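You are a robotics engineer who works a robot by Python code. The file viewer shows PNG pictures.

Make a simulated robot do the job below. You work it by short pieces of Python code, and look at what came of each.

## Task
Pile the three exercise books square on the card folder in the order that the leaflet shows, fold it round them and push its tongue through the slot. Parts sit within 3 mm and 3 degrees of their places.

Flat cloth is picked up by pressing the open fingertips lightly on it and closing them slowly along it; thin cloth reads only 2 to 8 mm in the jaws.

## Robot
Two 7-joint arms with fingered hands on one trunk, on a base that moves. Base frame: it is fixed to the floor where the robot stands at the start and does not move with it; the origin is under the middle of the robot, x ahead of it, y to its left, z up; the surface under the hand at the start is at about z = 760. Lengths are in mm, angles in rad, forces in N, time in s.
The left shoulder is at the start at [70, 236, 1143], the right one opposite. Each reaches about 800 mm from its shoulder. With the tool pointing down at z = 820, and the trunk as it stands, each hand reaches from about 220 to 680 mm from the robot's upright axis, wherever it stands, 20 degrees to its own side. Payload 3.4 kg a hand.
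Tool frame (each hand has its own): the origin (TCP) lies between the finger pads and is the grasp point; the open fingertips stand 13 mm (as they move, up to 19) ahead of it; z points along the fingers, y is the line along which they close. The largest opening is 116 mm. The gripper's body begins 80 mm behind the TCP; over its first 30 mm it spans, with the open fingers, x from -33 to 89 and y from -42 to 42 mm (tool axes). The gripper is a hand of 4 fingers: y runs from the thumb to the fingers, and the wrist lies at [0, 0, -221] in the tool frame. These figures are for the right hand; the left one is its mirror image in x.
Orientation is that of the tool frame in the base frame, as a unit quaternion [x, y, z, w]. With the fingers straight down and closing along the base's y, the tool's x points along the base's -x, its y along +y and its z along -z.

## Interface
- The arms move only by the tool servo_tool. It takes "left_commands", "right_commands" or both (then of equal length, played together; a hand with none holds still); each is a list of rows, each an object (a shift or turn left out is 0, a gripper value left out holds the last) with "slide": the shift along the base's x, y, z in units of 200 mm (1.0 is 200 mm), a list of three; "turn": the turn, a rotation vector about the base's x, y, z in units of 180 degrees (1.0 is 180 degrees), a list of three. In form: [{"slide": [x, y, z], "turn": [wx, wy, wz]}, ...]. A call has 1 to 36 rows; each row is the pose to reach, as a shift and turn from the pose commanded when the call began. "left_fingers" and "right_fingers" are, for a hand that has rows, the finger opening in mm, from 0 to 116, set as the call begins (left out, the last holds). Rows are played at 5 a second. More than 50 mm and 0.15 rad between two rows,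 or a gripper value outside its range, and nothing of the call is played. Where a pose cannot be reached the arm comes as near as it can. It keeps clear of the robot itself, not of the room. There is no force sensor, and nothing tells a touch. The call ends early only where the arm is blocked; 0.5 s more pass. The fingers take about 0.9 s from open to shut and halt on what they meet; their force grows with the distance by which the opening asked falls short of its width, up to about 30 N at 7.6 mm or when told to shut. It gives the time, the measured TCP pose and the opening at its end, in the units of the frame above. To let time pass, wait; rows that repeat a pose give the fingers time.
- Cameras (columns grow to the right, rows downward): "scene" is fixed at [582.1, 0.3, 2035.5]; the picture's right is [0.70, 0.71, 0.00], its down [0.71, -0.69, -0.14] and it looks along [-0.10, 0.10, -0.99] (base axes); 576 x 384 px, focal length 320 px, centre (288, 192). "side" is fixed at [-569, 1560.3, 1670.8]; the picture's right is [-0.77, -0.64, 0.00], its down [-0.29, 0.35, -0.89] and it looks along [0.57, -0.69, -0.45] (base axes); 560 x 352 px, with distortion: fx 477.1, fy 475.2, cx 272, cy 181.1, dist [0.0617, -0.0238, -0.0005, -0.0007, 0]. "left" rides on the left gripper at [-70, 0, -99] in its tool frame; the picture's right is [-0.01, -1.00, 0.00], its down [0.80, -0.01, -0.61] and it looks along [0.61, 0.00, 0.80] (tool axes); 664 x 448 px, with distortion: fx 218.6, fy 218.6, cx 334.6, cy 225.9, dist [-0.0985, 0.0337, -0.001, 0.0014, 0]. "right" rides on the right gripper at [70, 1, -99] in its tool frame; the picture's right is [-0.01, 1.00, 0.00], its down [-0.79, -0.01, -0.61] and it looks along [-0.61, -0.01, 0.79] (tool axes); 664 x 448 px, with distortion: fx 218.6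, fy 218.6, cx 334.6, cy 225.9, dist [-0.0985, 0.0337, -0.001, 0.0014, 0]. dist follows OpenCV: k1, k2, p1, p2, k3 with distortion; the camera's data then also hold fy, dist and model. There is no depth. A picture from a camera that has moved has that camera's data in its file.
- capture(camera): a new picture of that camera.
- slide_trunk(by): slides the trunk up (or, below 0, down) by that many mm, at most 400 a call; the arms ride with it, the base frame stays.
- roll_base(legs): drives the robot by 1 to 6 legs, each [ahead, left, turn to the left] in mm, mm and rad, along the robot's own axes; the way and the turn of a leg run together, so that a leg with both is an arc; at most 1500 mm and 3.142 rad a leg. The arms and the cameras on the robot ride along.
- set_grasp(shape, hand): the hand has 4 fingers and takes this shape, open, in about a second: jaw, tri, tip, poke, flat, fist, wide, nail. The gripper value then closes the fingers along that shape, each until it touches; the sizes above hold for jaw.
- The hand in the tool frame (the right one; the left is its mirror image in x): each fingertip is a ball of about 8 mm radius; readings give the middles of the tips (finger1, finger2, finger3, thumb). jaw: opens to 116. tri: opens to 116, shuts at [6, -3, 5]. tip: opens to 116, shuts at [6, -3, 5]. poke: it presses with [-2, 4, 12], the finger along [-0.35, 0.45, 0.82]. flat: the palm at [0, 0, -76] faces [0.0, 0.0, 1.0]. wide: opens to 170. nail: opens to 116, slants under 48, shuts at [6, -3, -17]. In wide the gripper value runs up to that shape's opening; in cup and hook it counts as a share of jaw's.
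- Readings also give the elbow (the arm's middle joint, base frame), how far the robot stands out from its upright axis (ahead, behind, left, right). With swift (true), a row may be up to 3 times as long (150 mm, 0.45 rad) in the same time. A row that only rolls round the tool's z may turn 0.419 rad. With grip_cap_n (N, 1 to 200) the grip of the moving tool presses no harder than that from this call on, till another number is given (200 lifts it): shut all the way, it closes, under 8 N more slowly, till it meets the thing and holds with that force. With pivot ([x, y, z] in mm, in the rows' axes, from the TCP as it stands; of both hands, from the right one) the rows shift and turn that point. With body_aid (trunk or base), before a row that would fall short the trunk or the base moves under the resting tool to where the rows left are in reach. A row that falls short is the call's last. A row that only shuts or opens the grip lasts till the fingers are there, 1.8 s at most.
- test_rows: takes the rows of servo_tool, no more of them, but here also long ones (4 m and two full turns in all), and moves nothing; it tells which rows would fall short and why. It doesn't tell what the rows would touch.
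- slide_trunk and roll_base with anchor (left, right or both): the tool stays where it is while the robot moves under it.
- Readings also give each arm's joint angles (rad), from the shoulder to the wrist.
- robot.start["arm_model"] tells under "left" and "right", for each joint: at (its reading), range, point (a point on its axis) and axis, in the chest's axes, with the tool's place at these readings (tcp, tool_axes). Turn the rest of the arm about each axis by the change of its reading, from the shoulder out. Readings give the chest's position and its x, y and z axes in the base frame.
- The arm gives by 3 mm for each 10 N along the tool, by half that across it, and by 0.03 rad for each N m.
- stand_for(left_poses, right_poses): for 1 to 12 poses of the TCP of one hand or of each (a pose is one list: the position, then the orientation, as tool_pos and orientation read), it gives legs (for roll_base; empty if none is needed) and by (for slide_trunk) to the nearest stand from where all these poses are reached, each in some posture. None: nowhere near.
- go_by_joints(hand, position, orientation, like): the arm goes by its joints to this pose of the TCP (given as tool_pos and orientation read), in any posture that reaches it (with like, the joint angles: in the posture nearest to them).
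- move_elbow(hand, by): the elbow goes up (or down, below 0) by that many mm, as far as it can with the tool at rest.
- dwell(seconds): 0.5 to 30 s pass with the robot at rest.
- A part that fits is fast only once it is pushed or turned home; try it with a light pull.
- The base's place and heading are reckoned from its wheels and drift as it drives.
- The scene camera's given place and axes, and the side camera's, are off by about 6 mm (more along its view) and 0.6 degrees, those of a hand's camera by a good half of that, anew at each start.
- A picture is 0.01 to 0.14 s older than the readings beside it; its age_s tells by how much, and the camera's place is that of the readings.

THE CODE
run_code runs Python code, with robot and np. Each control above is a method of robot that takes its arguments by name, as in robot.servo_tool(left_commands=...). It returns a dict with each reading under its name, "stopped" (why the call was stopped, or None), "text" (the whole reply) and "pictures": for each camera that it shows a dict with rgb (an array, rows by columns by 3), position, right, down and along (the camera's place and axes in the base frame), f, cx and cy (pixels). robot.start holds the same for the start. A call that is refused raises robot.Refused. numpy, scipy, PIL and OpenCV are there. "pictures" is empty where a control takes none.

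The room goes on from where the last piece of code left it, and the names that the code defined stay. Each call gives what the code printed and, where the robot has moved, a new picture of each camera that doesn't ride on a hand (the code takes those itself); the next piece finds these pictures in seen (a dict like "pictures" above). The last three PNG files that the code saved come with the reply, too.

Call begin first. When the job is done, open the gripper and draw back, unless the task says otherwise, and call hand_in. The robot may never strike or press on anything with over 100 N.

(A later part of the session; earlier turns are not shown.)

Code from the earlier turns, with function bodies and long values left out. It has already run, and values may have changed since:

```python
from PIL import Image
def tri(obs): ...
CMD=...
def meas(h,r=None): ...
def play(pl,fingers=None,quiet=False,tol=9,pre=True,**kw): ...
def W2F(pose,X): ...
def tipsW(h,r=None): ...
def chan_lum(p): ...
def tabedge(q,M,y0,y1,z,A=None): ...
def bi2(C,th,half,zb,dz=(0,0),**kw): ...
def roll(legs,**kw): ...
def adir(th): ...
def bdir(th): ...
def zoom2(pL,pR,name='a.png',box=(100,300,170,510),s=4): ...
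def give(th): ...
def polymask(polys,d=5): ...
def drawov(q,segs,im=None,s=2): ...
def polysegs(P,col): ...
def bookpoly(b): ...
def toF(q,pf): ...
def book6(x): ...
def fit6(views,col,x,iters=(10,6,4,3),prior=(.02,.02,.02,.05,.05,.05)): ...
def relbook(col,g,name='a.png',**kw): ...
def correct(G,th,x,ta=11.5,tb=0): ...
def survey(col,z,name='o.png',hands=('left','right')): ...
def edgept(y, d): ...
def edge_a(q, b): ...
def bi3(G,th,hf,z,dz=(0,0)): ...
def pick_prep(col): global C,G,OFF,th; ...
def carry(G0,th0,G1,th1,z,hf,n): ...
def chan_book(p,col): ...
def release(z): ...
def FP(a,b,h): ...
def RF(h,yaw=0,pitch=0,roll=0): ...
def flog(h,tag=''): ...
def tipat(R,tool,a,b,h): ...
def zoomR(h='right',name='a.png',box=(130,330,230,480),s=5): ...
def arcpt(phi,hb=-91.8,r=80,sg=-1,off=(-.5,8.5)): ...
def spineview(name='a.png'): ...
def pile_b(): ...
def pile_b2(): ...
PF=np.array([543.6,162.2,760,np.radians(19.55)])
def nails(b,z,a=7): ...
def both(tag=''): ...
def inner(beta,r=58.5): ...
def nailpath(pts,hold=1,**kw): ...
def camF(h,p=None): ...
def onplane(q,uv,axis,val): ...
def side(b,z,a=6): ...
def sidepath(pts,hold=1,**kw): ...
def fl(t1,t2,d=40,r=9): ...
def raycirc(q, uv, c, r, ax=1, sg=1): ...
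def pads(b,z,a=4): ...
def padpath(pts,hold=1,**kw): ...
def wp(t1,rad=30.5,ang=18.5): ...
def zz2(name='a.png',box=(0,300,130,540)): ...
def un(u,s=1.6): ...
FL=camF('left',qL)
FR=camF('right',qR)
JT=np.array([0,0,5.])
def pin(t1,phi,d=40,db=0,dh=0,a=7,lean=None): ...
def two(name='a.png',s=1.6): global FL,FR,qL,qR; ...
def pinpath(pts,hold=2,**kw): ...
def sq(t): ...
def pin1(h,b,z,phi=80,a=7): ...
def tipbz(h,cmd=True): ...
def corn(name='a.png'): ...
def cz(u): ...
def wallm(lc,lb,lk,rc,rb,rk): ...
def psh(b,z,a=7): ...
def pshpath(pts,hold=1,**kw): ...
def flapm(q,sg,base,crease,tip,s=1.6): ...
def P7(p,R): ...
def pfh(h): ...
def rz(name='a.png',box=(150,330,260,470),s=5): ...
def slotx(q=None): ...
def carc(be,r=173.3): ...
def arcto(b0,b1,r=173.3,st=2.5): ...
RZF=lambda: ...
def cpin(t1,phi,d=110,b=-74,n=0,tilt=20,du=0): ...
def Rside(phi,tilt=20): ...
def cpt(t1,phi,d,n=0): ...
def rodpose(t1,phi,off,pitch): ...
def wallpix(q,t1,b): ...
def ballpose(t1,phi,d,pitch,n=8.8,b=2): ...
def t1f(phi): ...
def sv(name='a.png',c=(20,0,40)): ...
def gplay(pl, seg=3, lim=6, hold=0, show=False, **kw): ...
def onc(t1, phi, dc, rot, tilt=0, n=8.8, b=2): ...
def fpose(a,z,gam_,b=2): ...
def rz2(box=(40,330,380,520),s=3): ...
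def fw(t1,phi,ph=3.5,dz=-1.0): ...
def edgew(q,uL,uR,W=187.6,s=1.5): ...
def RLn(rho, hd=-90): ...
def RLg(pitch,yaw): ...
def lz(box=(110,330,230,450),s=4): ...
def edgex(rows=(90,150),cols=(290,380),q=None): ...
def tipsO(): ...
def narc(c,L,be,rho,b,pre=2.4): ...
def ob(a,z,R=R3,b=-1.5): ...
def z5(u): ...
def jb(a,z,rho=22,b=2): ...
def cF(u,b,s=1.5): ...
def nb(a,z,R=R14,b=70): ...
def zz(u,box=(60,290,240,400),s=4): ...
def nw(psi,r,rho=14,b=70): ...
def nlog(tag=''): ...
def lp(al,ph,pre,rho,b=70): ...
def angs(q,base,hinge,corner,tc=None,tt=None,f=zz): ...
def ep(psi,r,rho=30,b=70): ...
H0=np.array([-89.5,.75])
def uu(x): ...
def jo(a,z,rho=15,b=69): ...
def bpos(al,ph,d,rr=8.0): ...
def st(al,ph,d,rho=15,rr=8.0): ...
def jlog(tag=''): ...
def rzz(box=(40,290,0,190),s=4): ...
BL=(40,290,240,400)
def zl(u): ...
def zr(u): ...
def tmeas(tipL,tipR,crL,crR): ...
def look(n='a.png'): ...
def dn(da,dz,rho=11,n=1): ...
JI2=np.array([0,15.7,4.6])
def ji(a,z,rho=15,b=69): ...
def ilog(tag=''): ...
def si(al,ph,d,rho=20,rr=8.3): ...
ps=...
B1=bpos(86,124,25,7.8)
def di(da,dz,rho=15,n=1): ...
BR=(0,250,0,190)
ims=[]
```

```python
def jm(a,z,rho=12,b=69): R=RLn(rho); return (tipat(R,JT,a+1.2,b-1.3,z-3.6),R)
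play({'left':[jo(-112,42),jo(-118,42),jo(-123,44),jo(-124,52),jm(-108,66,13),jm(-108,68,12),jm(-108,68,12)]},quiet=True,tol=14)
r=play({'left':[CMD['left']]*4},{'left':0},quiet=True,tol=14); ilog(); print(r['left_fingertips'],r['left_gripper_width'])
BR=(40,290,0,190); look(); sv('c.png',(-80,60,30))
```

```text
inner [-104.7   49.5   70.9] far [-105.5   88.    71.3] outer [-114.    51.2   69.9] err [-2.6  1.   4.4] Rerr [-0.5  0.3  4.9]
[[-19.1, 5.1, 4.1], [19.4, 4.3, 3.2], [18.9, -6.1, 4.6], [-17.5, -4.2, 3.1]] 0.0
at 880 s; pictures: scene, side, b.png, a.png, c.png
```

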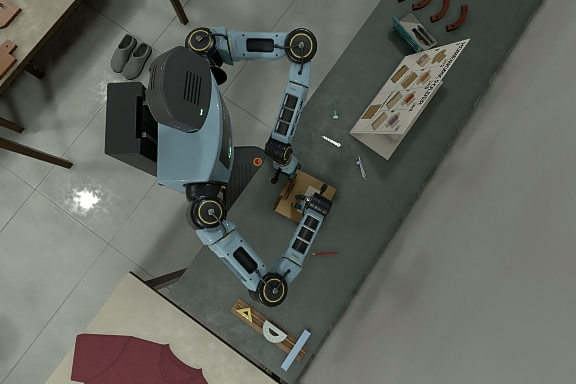

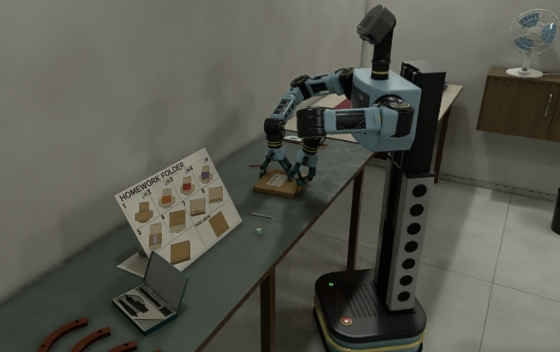

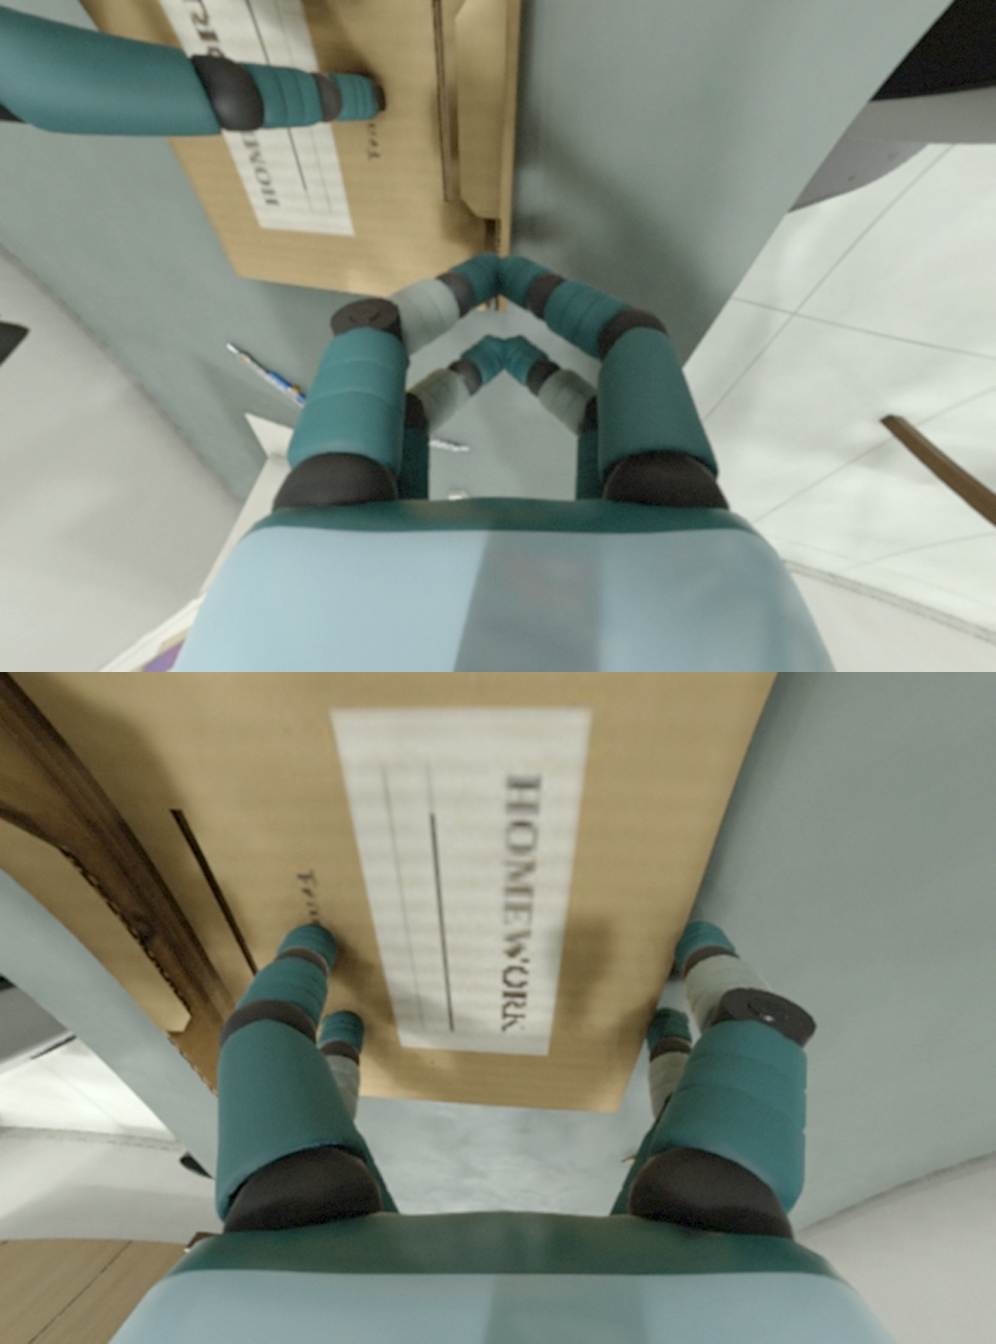

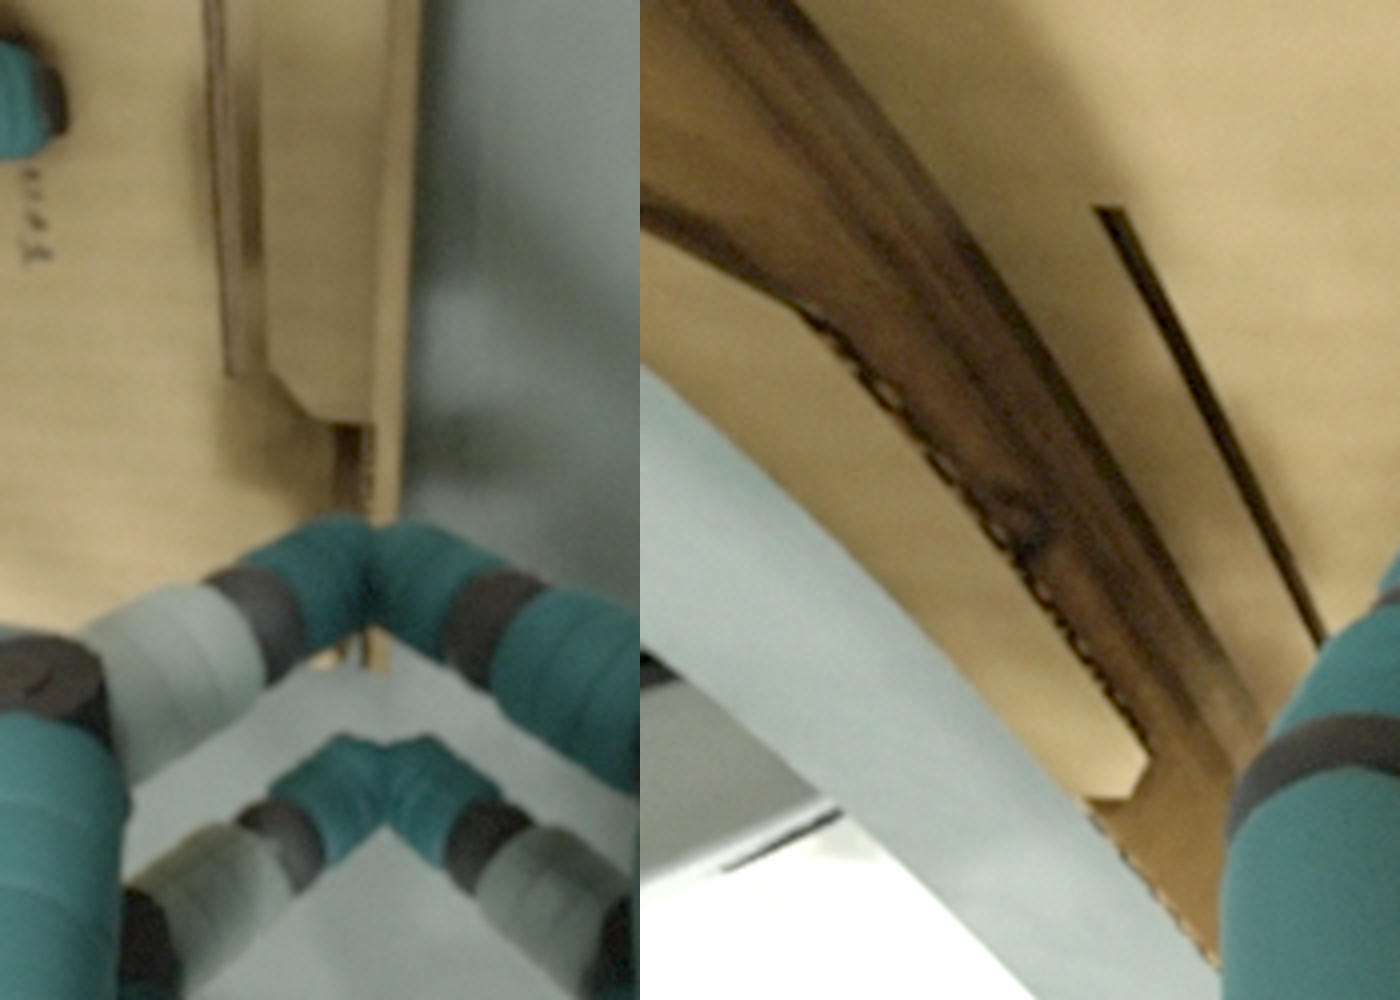

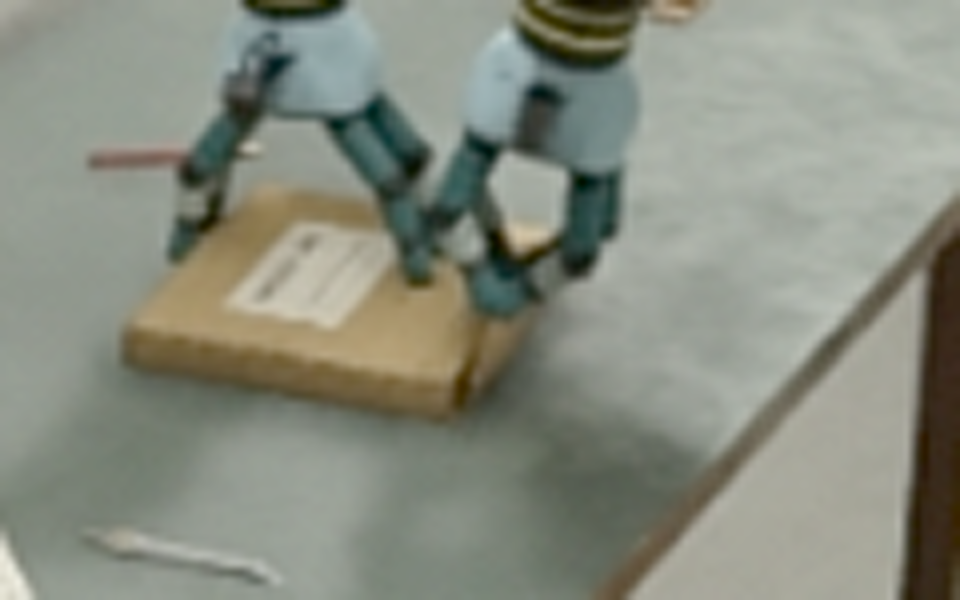

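```python
print('tip',tri([(FL,[zl((270,372))]),(FR,[zr((795,305))])]))
print('crease',onplane(FL,[zl((372,425))],1,36.5),'corner',onplane(FL,[zl((364,668))],1,79.5),'hinge',onplane(FL,[zl((387,672))],1,95.5))
def je(a,z,rho=12,b=69):
    R=RLn(rho); return (tipat(R,[0,.5,10.3],a+1.2,b-1.3,z-3.6),R)
def elog(tag=''):
    P,R=meas('left'); T=W2F(PF,tipsW('left')); M=(T[0]+T[3])/2; E=M+W2F([0,0,0,PF[3]],R.apply([0,.5,6.5]))
    print(tag,'notch',E,'sep %.1f'%np.linalg.norm(T[0]-T[3]),'far',(T[1]+T[2])/2-M,'err',W2F([0,0,0,PF[3]],P-CMD['left'][0]),'Rerr',W2F([0,0,0,PF[3]],meas('right')[0]-CMD['right'][0]))
elog()
```

```text
tip (array([-85.1,  29.5,  44.2]), [0.3, 0.3])
crease [[-101.1   36.5   45.2]] corner [[-99.7  79.5  45.3]] hinge [[-98.9  95.5  21. ]]
 notch [-107.5   50.3   64.1] sep 9.5 far [-1.1 37.4 -0.8] err [-2.6  1.   4.4] Rerr [-0.5  0.3  4.9]
at 880 s; pictures: none, as the robot has not moved
```

```python
def epos(al,ph): return H0+24.3*uu(al)+23*uu(ph)
play({'left':[je(-101,57),je(-100,51),je(-100,47),je(-100,44.5),je(-100,43),je(-100,43)]},quiet=True,tol=14); elog('seat')
ims=[np.hstack([lz(BL,3),rzz(BR,3)])]
def se(al,ph,pz=3.5,pa=.5,rho=12): e=epos(al,ph); return je(e[0]+pa,e[1]-pz,rho)
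play({'left':[se(69,93,3.5),se(72,99,4),se(74,105,4),se(75,111,4),se(75,117,4),se(75,117,4)]},quiet=True,tol=14); elog('117')
look(); Image.fromarray(ims[0]).save('c.png')
```

```text
seat notch [-99.5  49.6  45.6] sep 8.4 far [-1.8 38.2  0.1] err [-1.7  1.1  6.7] Rerr [-0.5  0.5  5.2]
117 notch [-83.2  49.2  43.6] sep 9.7 far [-2.2 37.9 -2. ] err [-1.3  0.6  6.6] Rerr [-0.7  0.4  5. ]
at 883 s; pictures: scene, side, b.png, a.png, c.png
```

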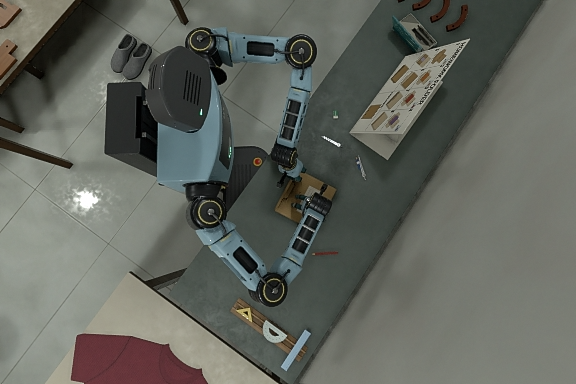

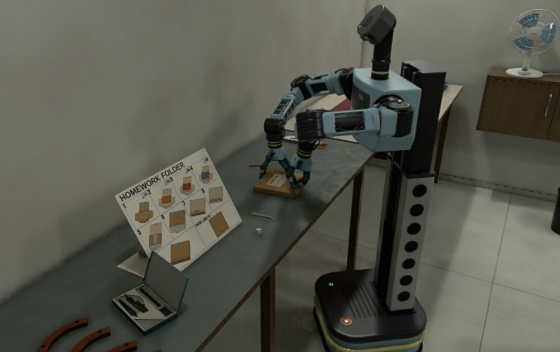

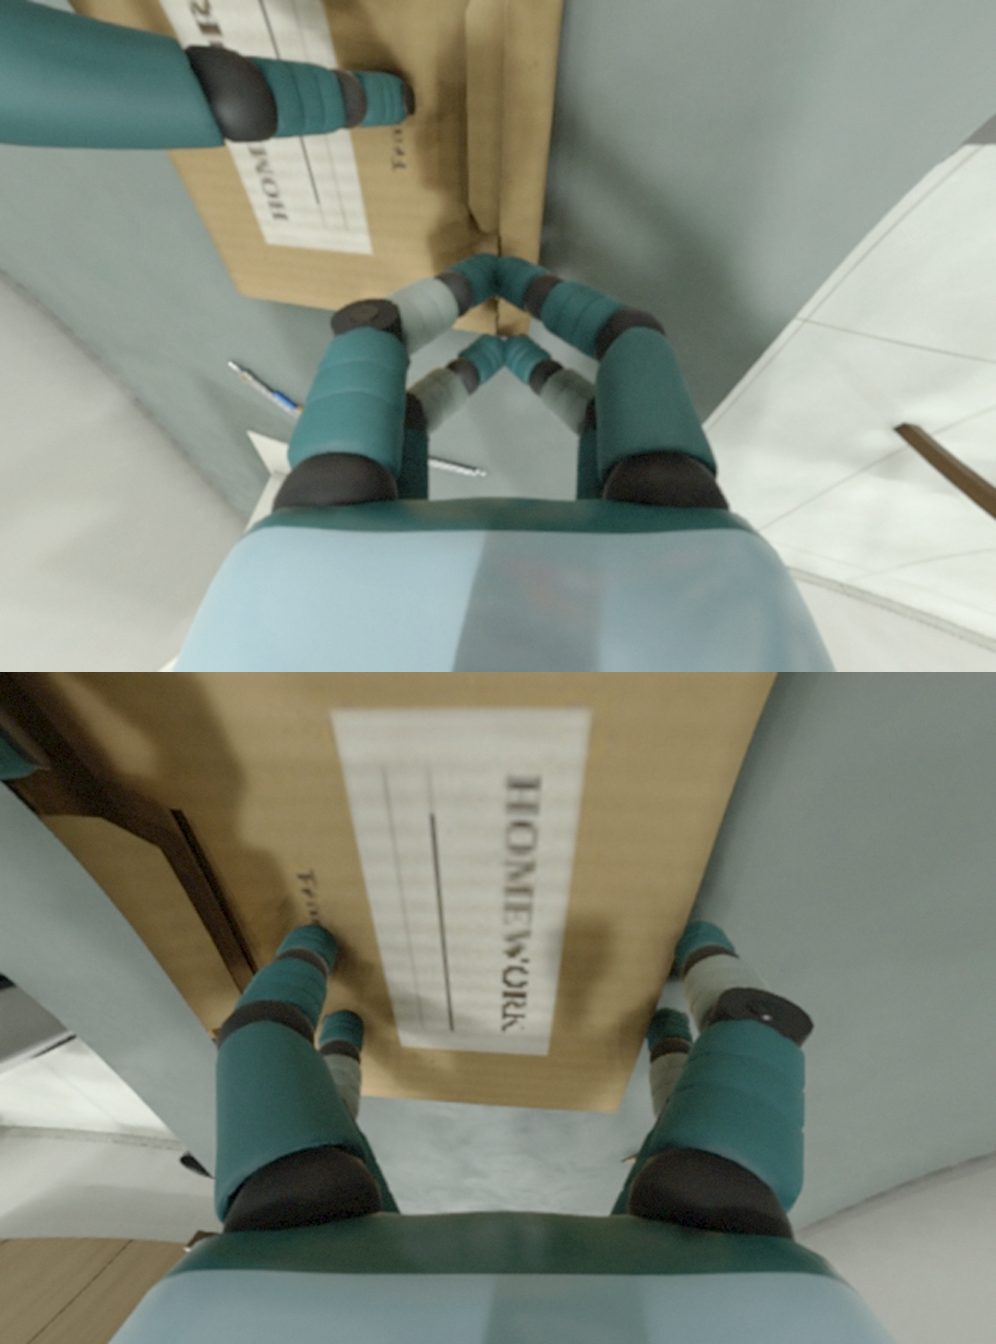

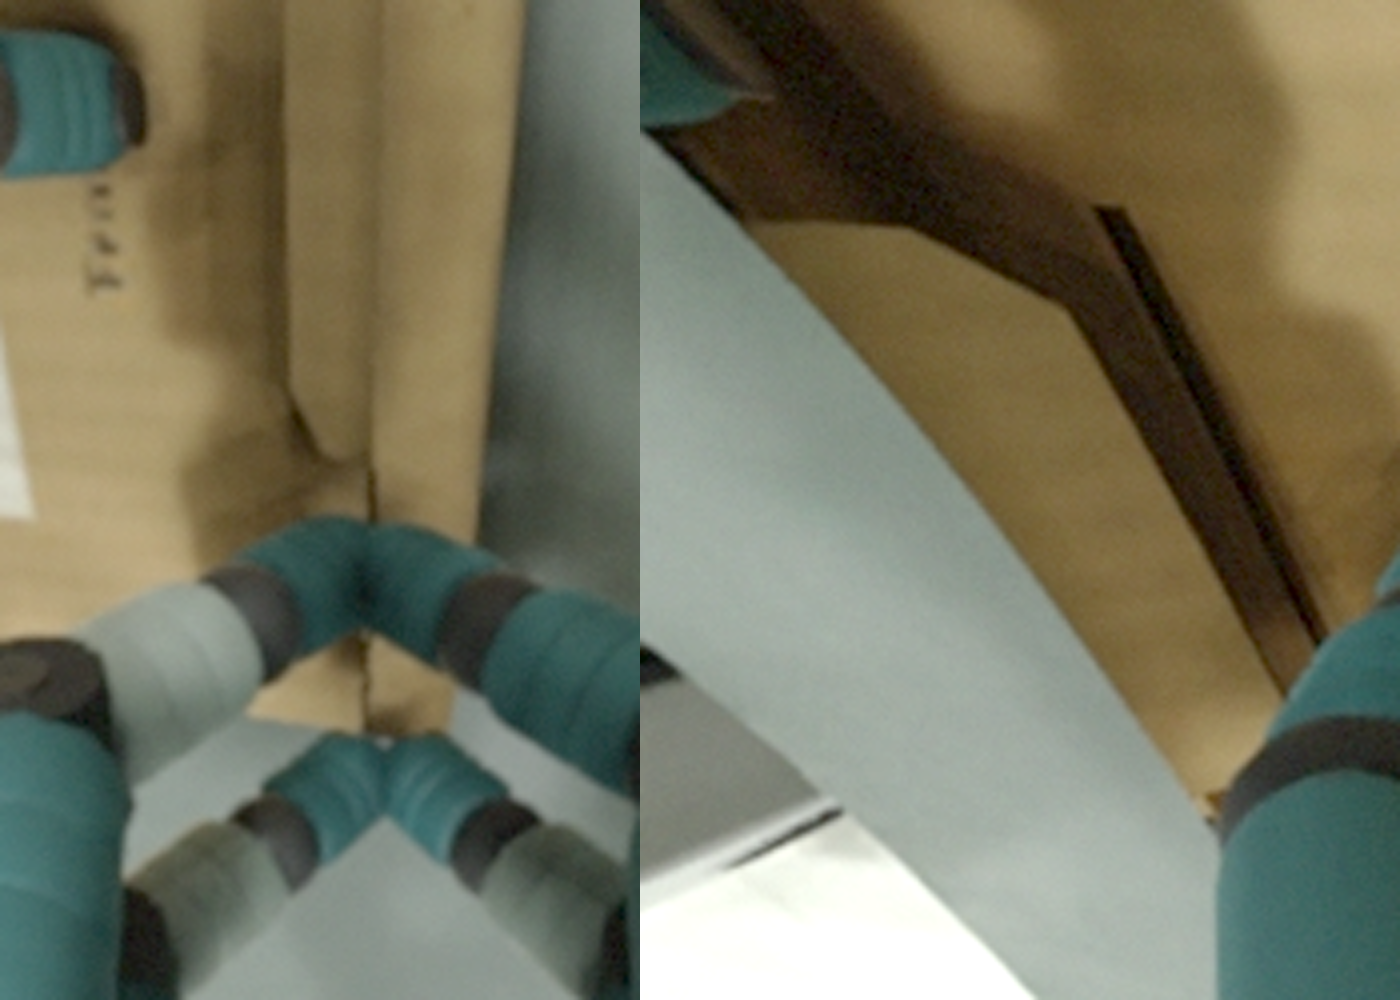

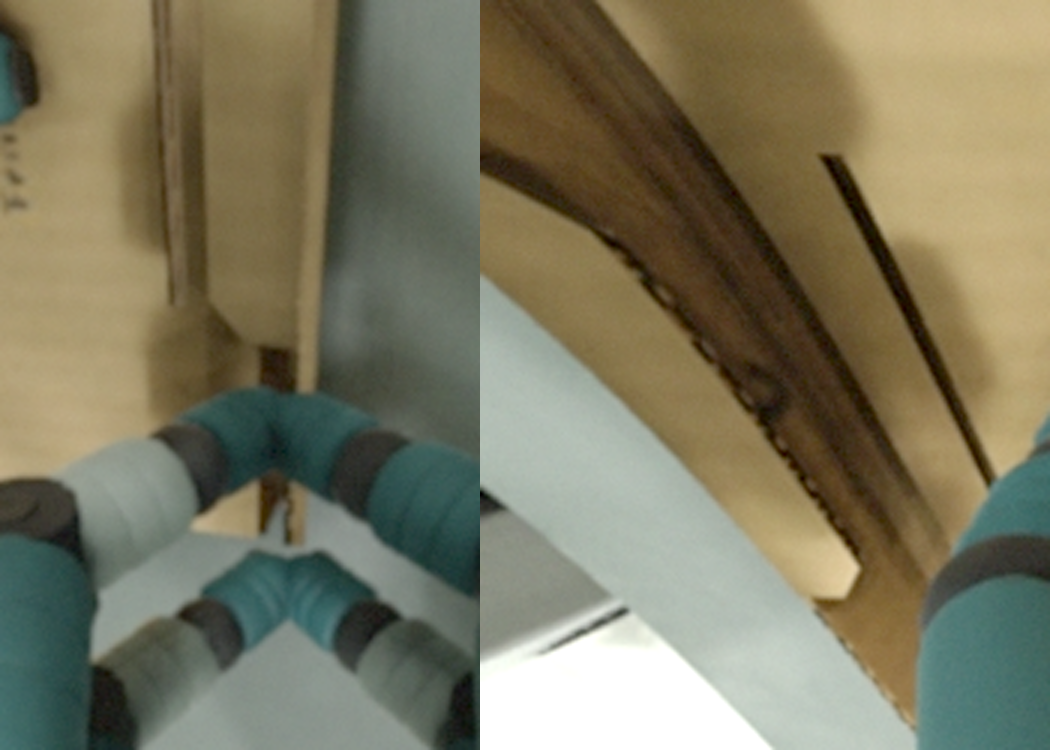

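```python
tmeas((291,385),(1068,305),(372,465),(752,222))
play({'left':[se(74.5,122,4,0),se(74,127,4,-.5),se(74,131,4,-.7),se(74,131,4,-.7)]},quiet=True,tol=14); elog('131')
look()
```

```text
tip [-70.4  29.3  35.5] [0.1, 0.1] crease [-83.9  36.2  44.3] [0.4, 0.4] dir 213 len 16.1
131 notch [-79.9  50.   42.4] sep 7.4 far [-2.  37.1 -3.3] err [-0.8  0.7  7.4] Rerr [-0.8  0.4  5.2]
at 884 s; pictures: scene, side, b.png, a.png
```

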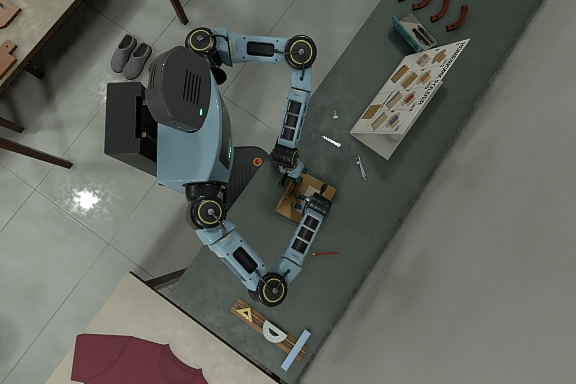

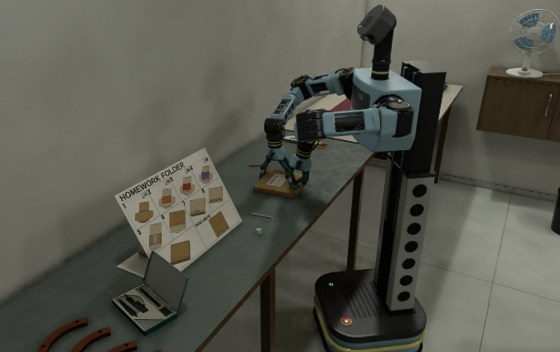

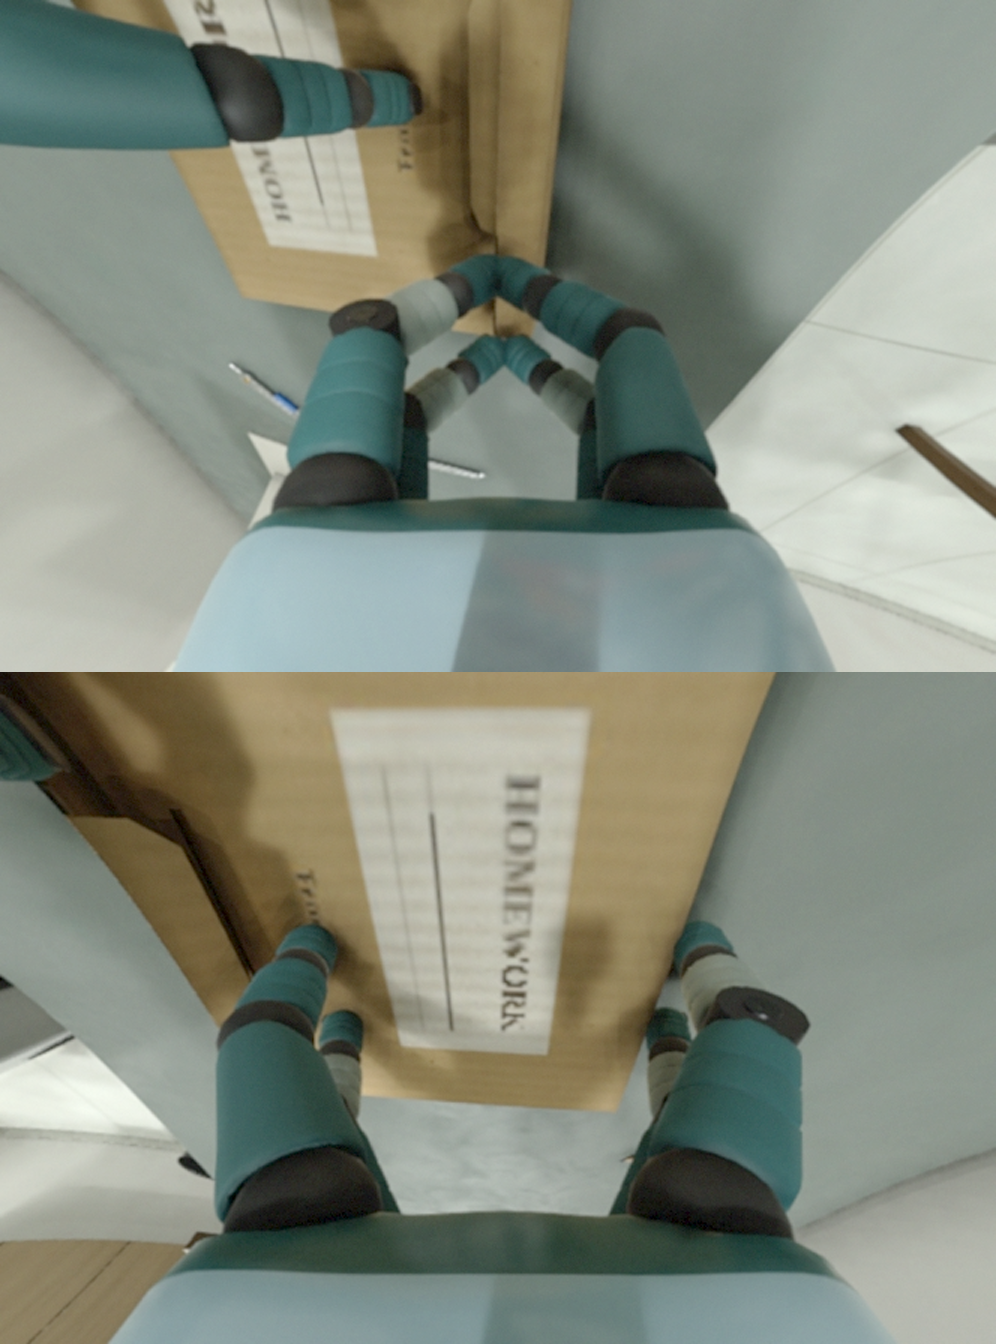

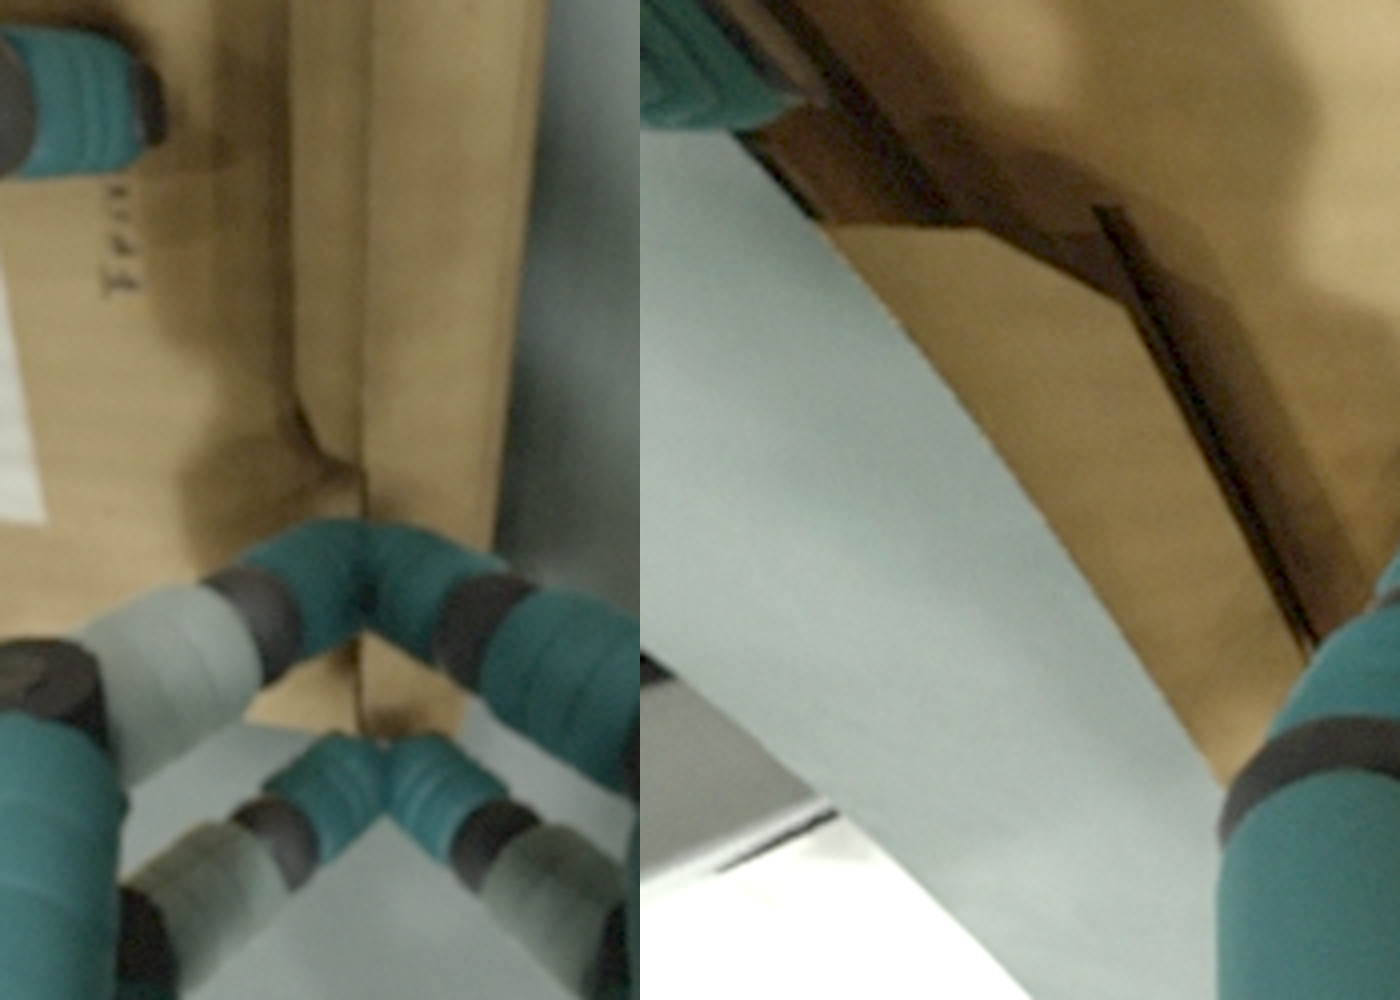

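```python
tmeas((297,385),(1125,305),(362,468),(830,228))
E0=epos(74,131)+[-.7,-4]; print(E0)
def de(da,dz,rho=12,n=1): return [je(E0[0]+da,E0[1]+dz,rho)]*n
play({'left':de(-.3,-1.5)+de(-.6,-3,n=2)},quiet=True,tol=14); elog()
look()
```

```text
tip [-67.8  29.5  31.6] [0.7, 0.7] crease [-79.8  36.8  42.4] [1.1, 1.1] dir 222 len 16.2
[-81.8  37.5]
 notch [-78.4  49.9  41.6] sep 9.2 far [-2.9 37.1 -3.2] err [0.4 0.6 9.7] Rerr [-0.8  0.3  5.4]
at 885 s; pictures: scene, side, b.png, a.png
```

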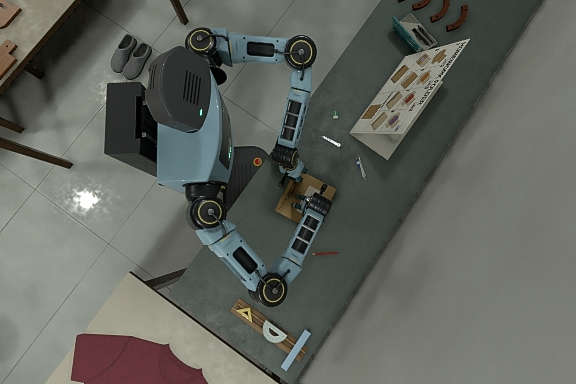

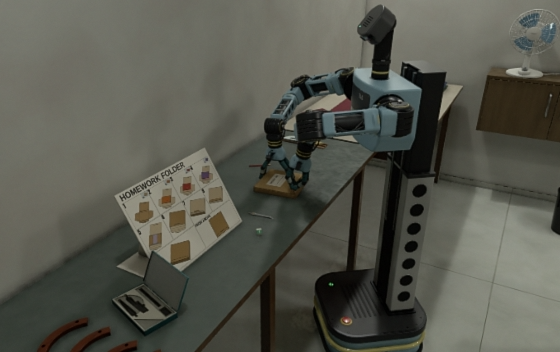

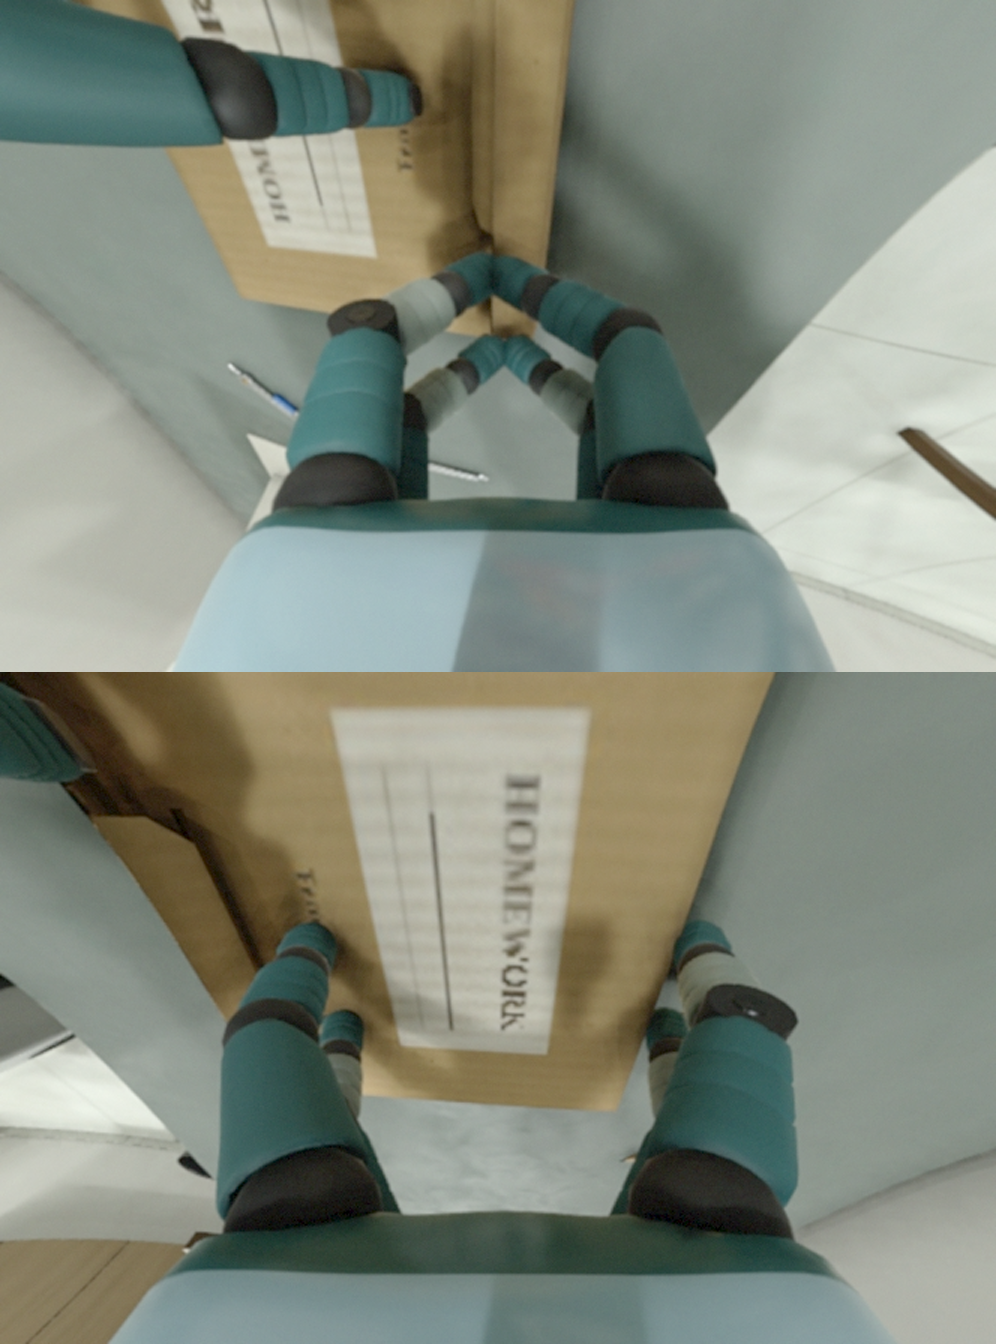

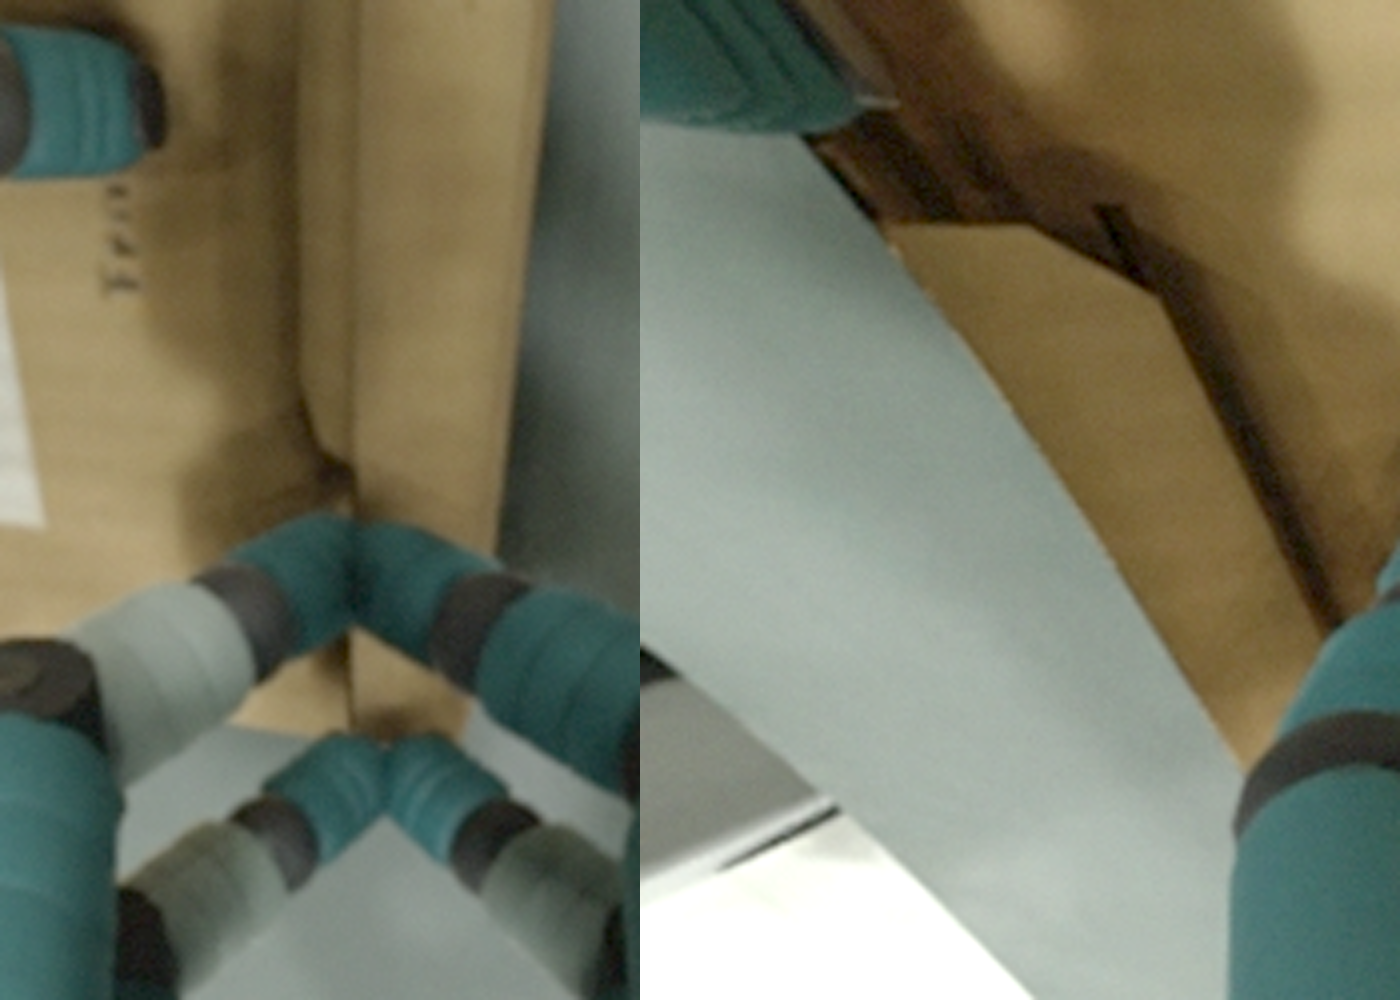

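```python
tmeas((302,385),(1160,297),(352,468),(888,226))
play({'left':de(-2,-3.2)+de(-3.6,-3.4,n=2)},quiet=True,tol=14); elog()
look()
```

```text
tip [-67.5  29.7  27.9] [0.9, 0.9] crease [-77.9  36.8  40.2] [0.9, 0.9] dir 230 len 16.1
 notch [-81.   49.7  39.6] sep 9.2 far [-3.  37.1 -3.3] err [0.7 0.4 8.1] Rerr [-1.1  0.   5.7]
at 887 s; pictures: scene, side, b.png, a.png
```

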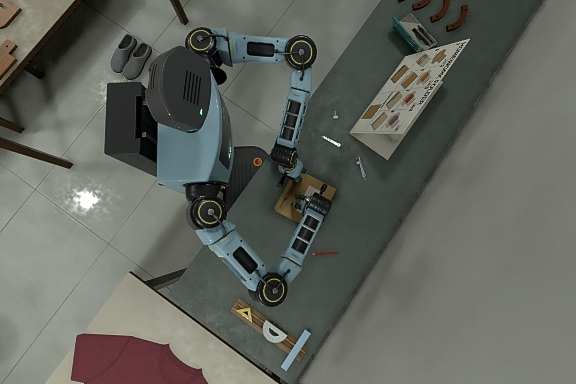

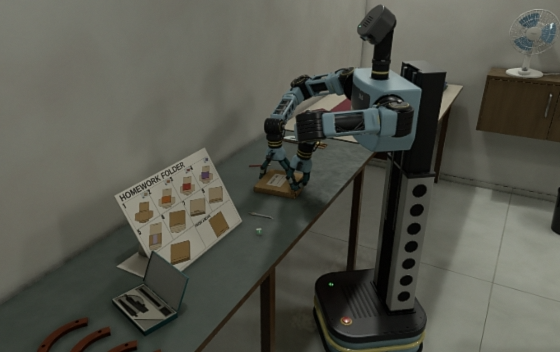

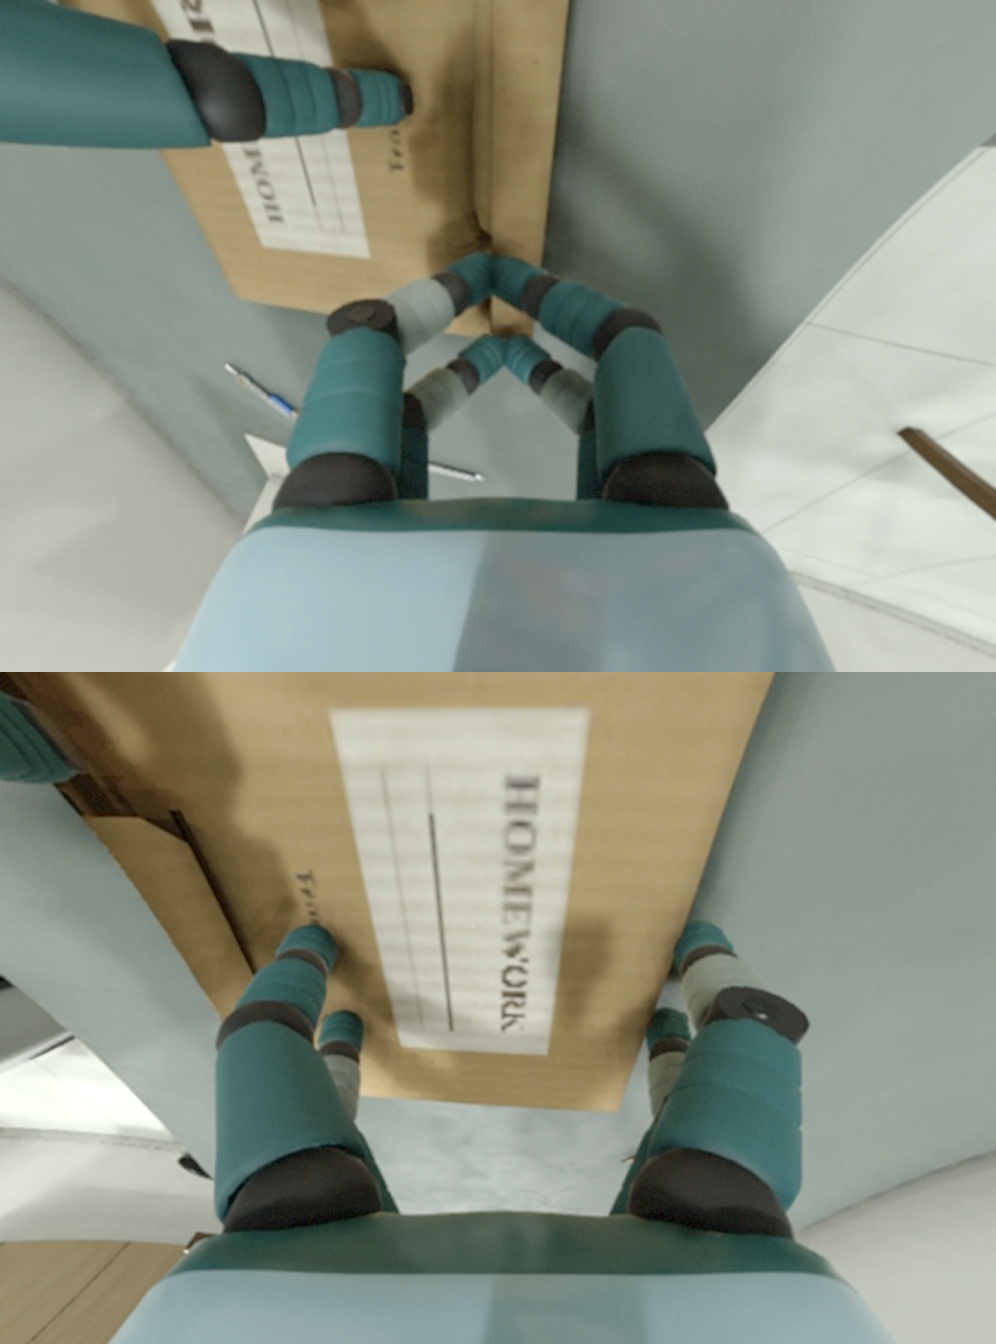

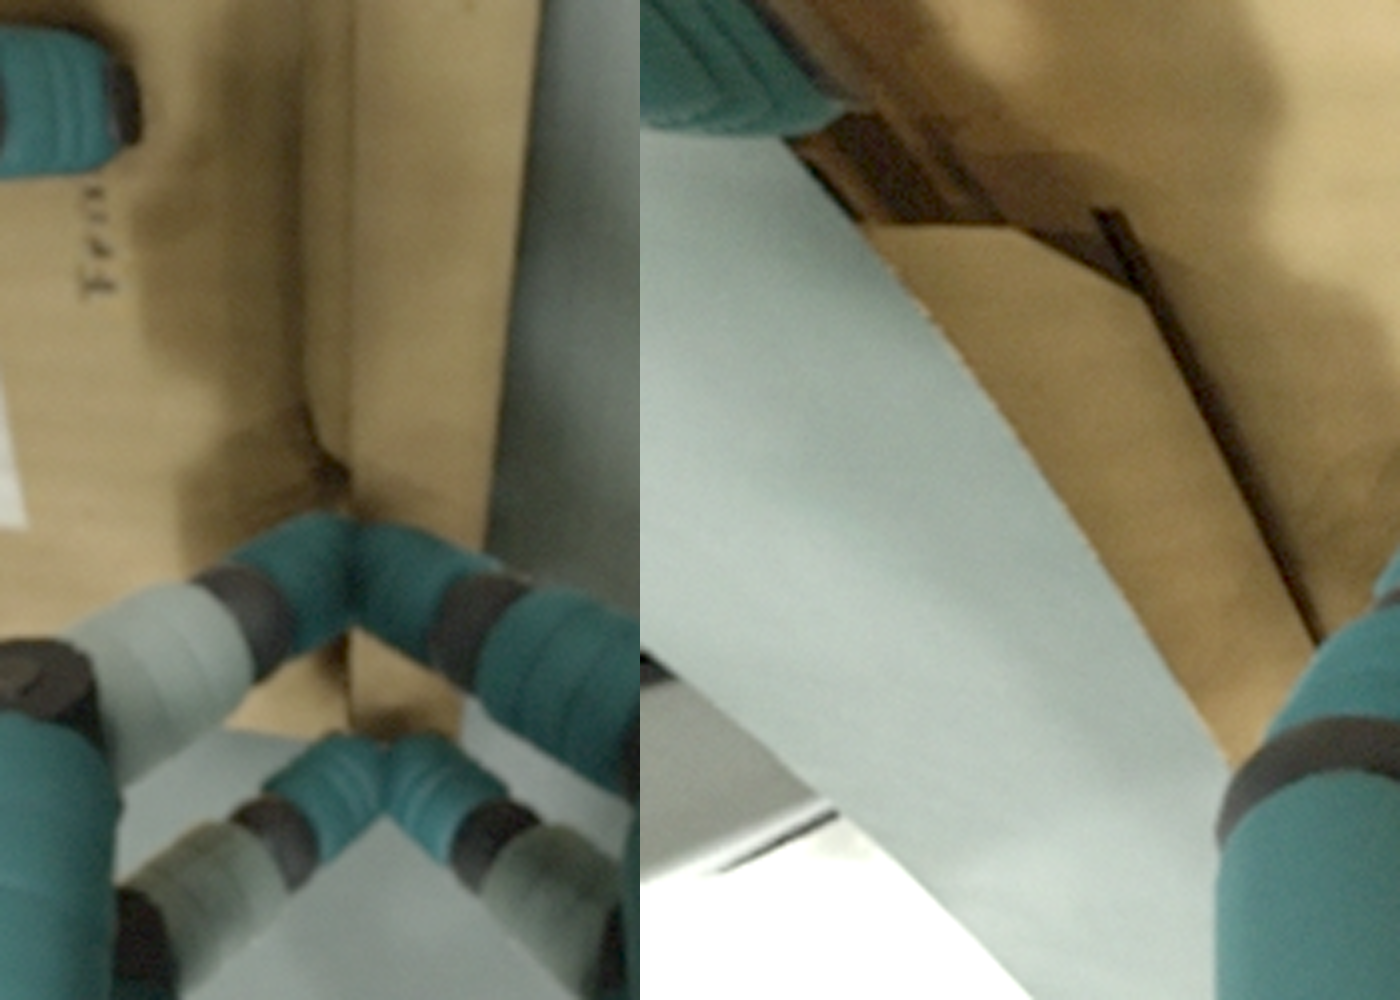

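```python
tmeas((306,388),(1143,297),(352,472),(870,226))
print('slot by right cam',onplane(FR,[zr(u) for u in [(1092,208),(1118,208)]],2,24))
print('tip on its ray, b from slot end -8.5',onplane(FR,[zr((1143,297))],1,28.3))
print(FL['position'],FR['position'])
```

```text
tip [-70.2  29.6  26.9] [0.6, 0.6] crease [-80.1  36.7  39.4] [0.7, 0.7] dir 232 len 15.9
slot by right cam [[-73.1  37.3  24. ]
 [-70.1  37.3  24. ]]
tip on its ray, b from slot end -8.5 [[-75.7  28.3  21.4]]
[-108.4   -2.3  149.8] [ 32.4  42.5 125.2]
at 887 s; pictures: none, as the robot has not moved
```

```python
play({'left':de(-4.1,-4.6)+de(-4.6,-5.8,n=2)},quiet=True,tol=16); elog()
look()
```

```text
notch [-82.6  49.8  35.7] sep 8.6 far [-3.2 37.6 -3. ] err [-0.1  1.   6.8] Rerr [-1.4 -0.1  5.7]
at 889 s; pictures: scene, side, b.png, a.png
```

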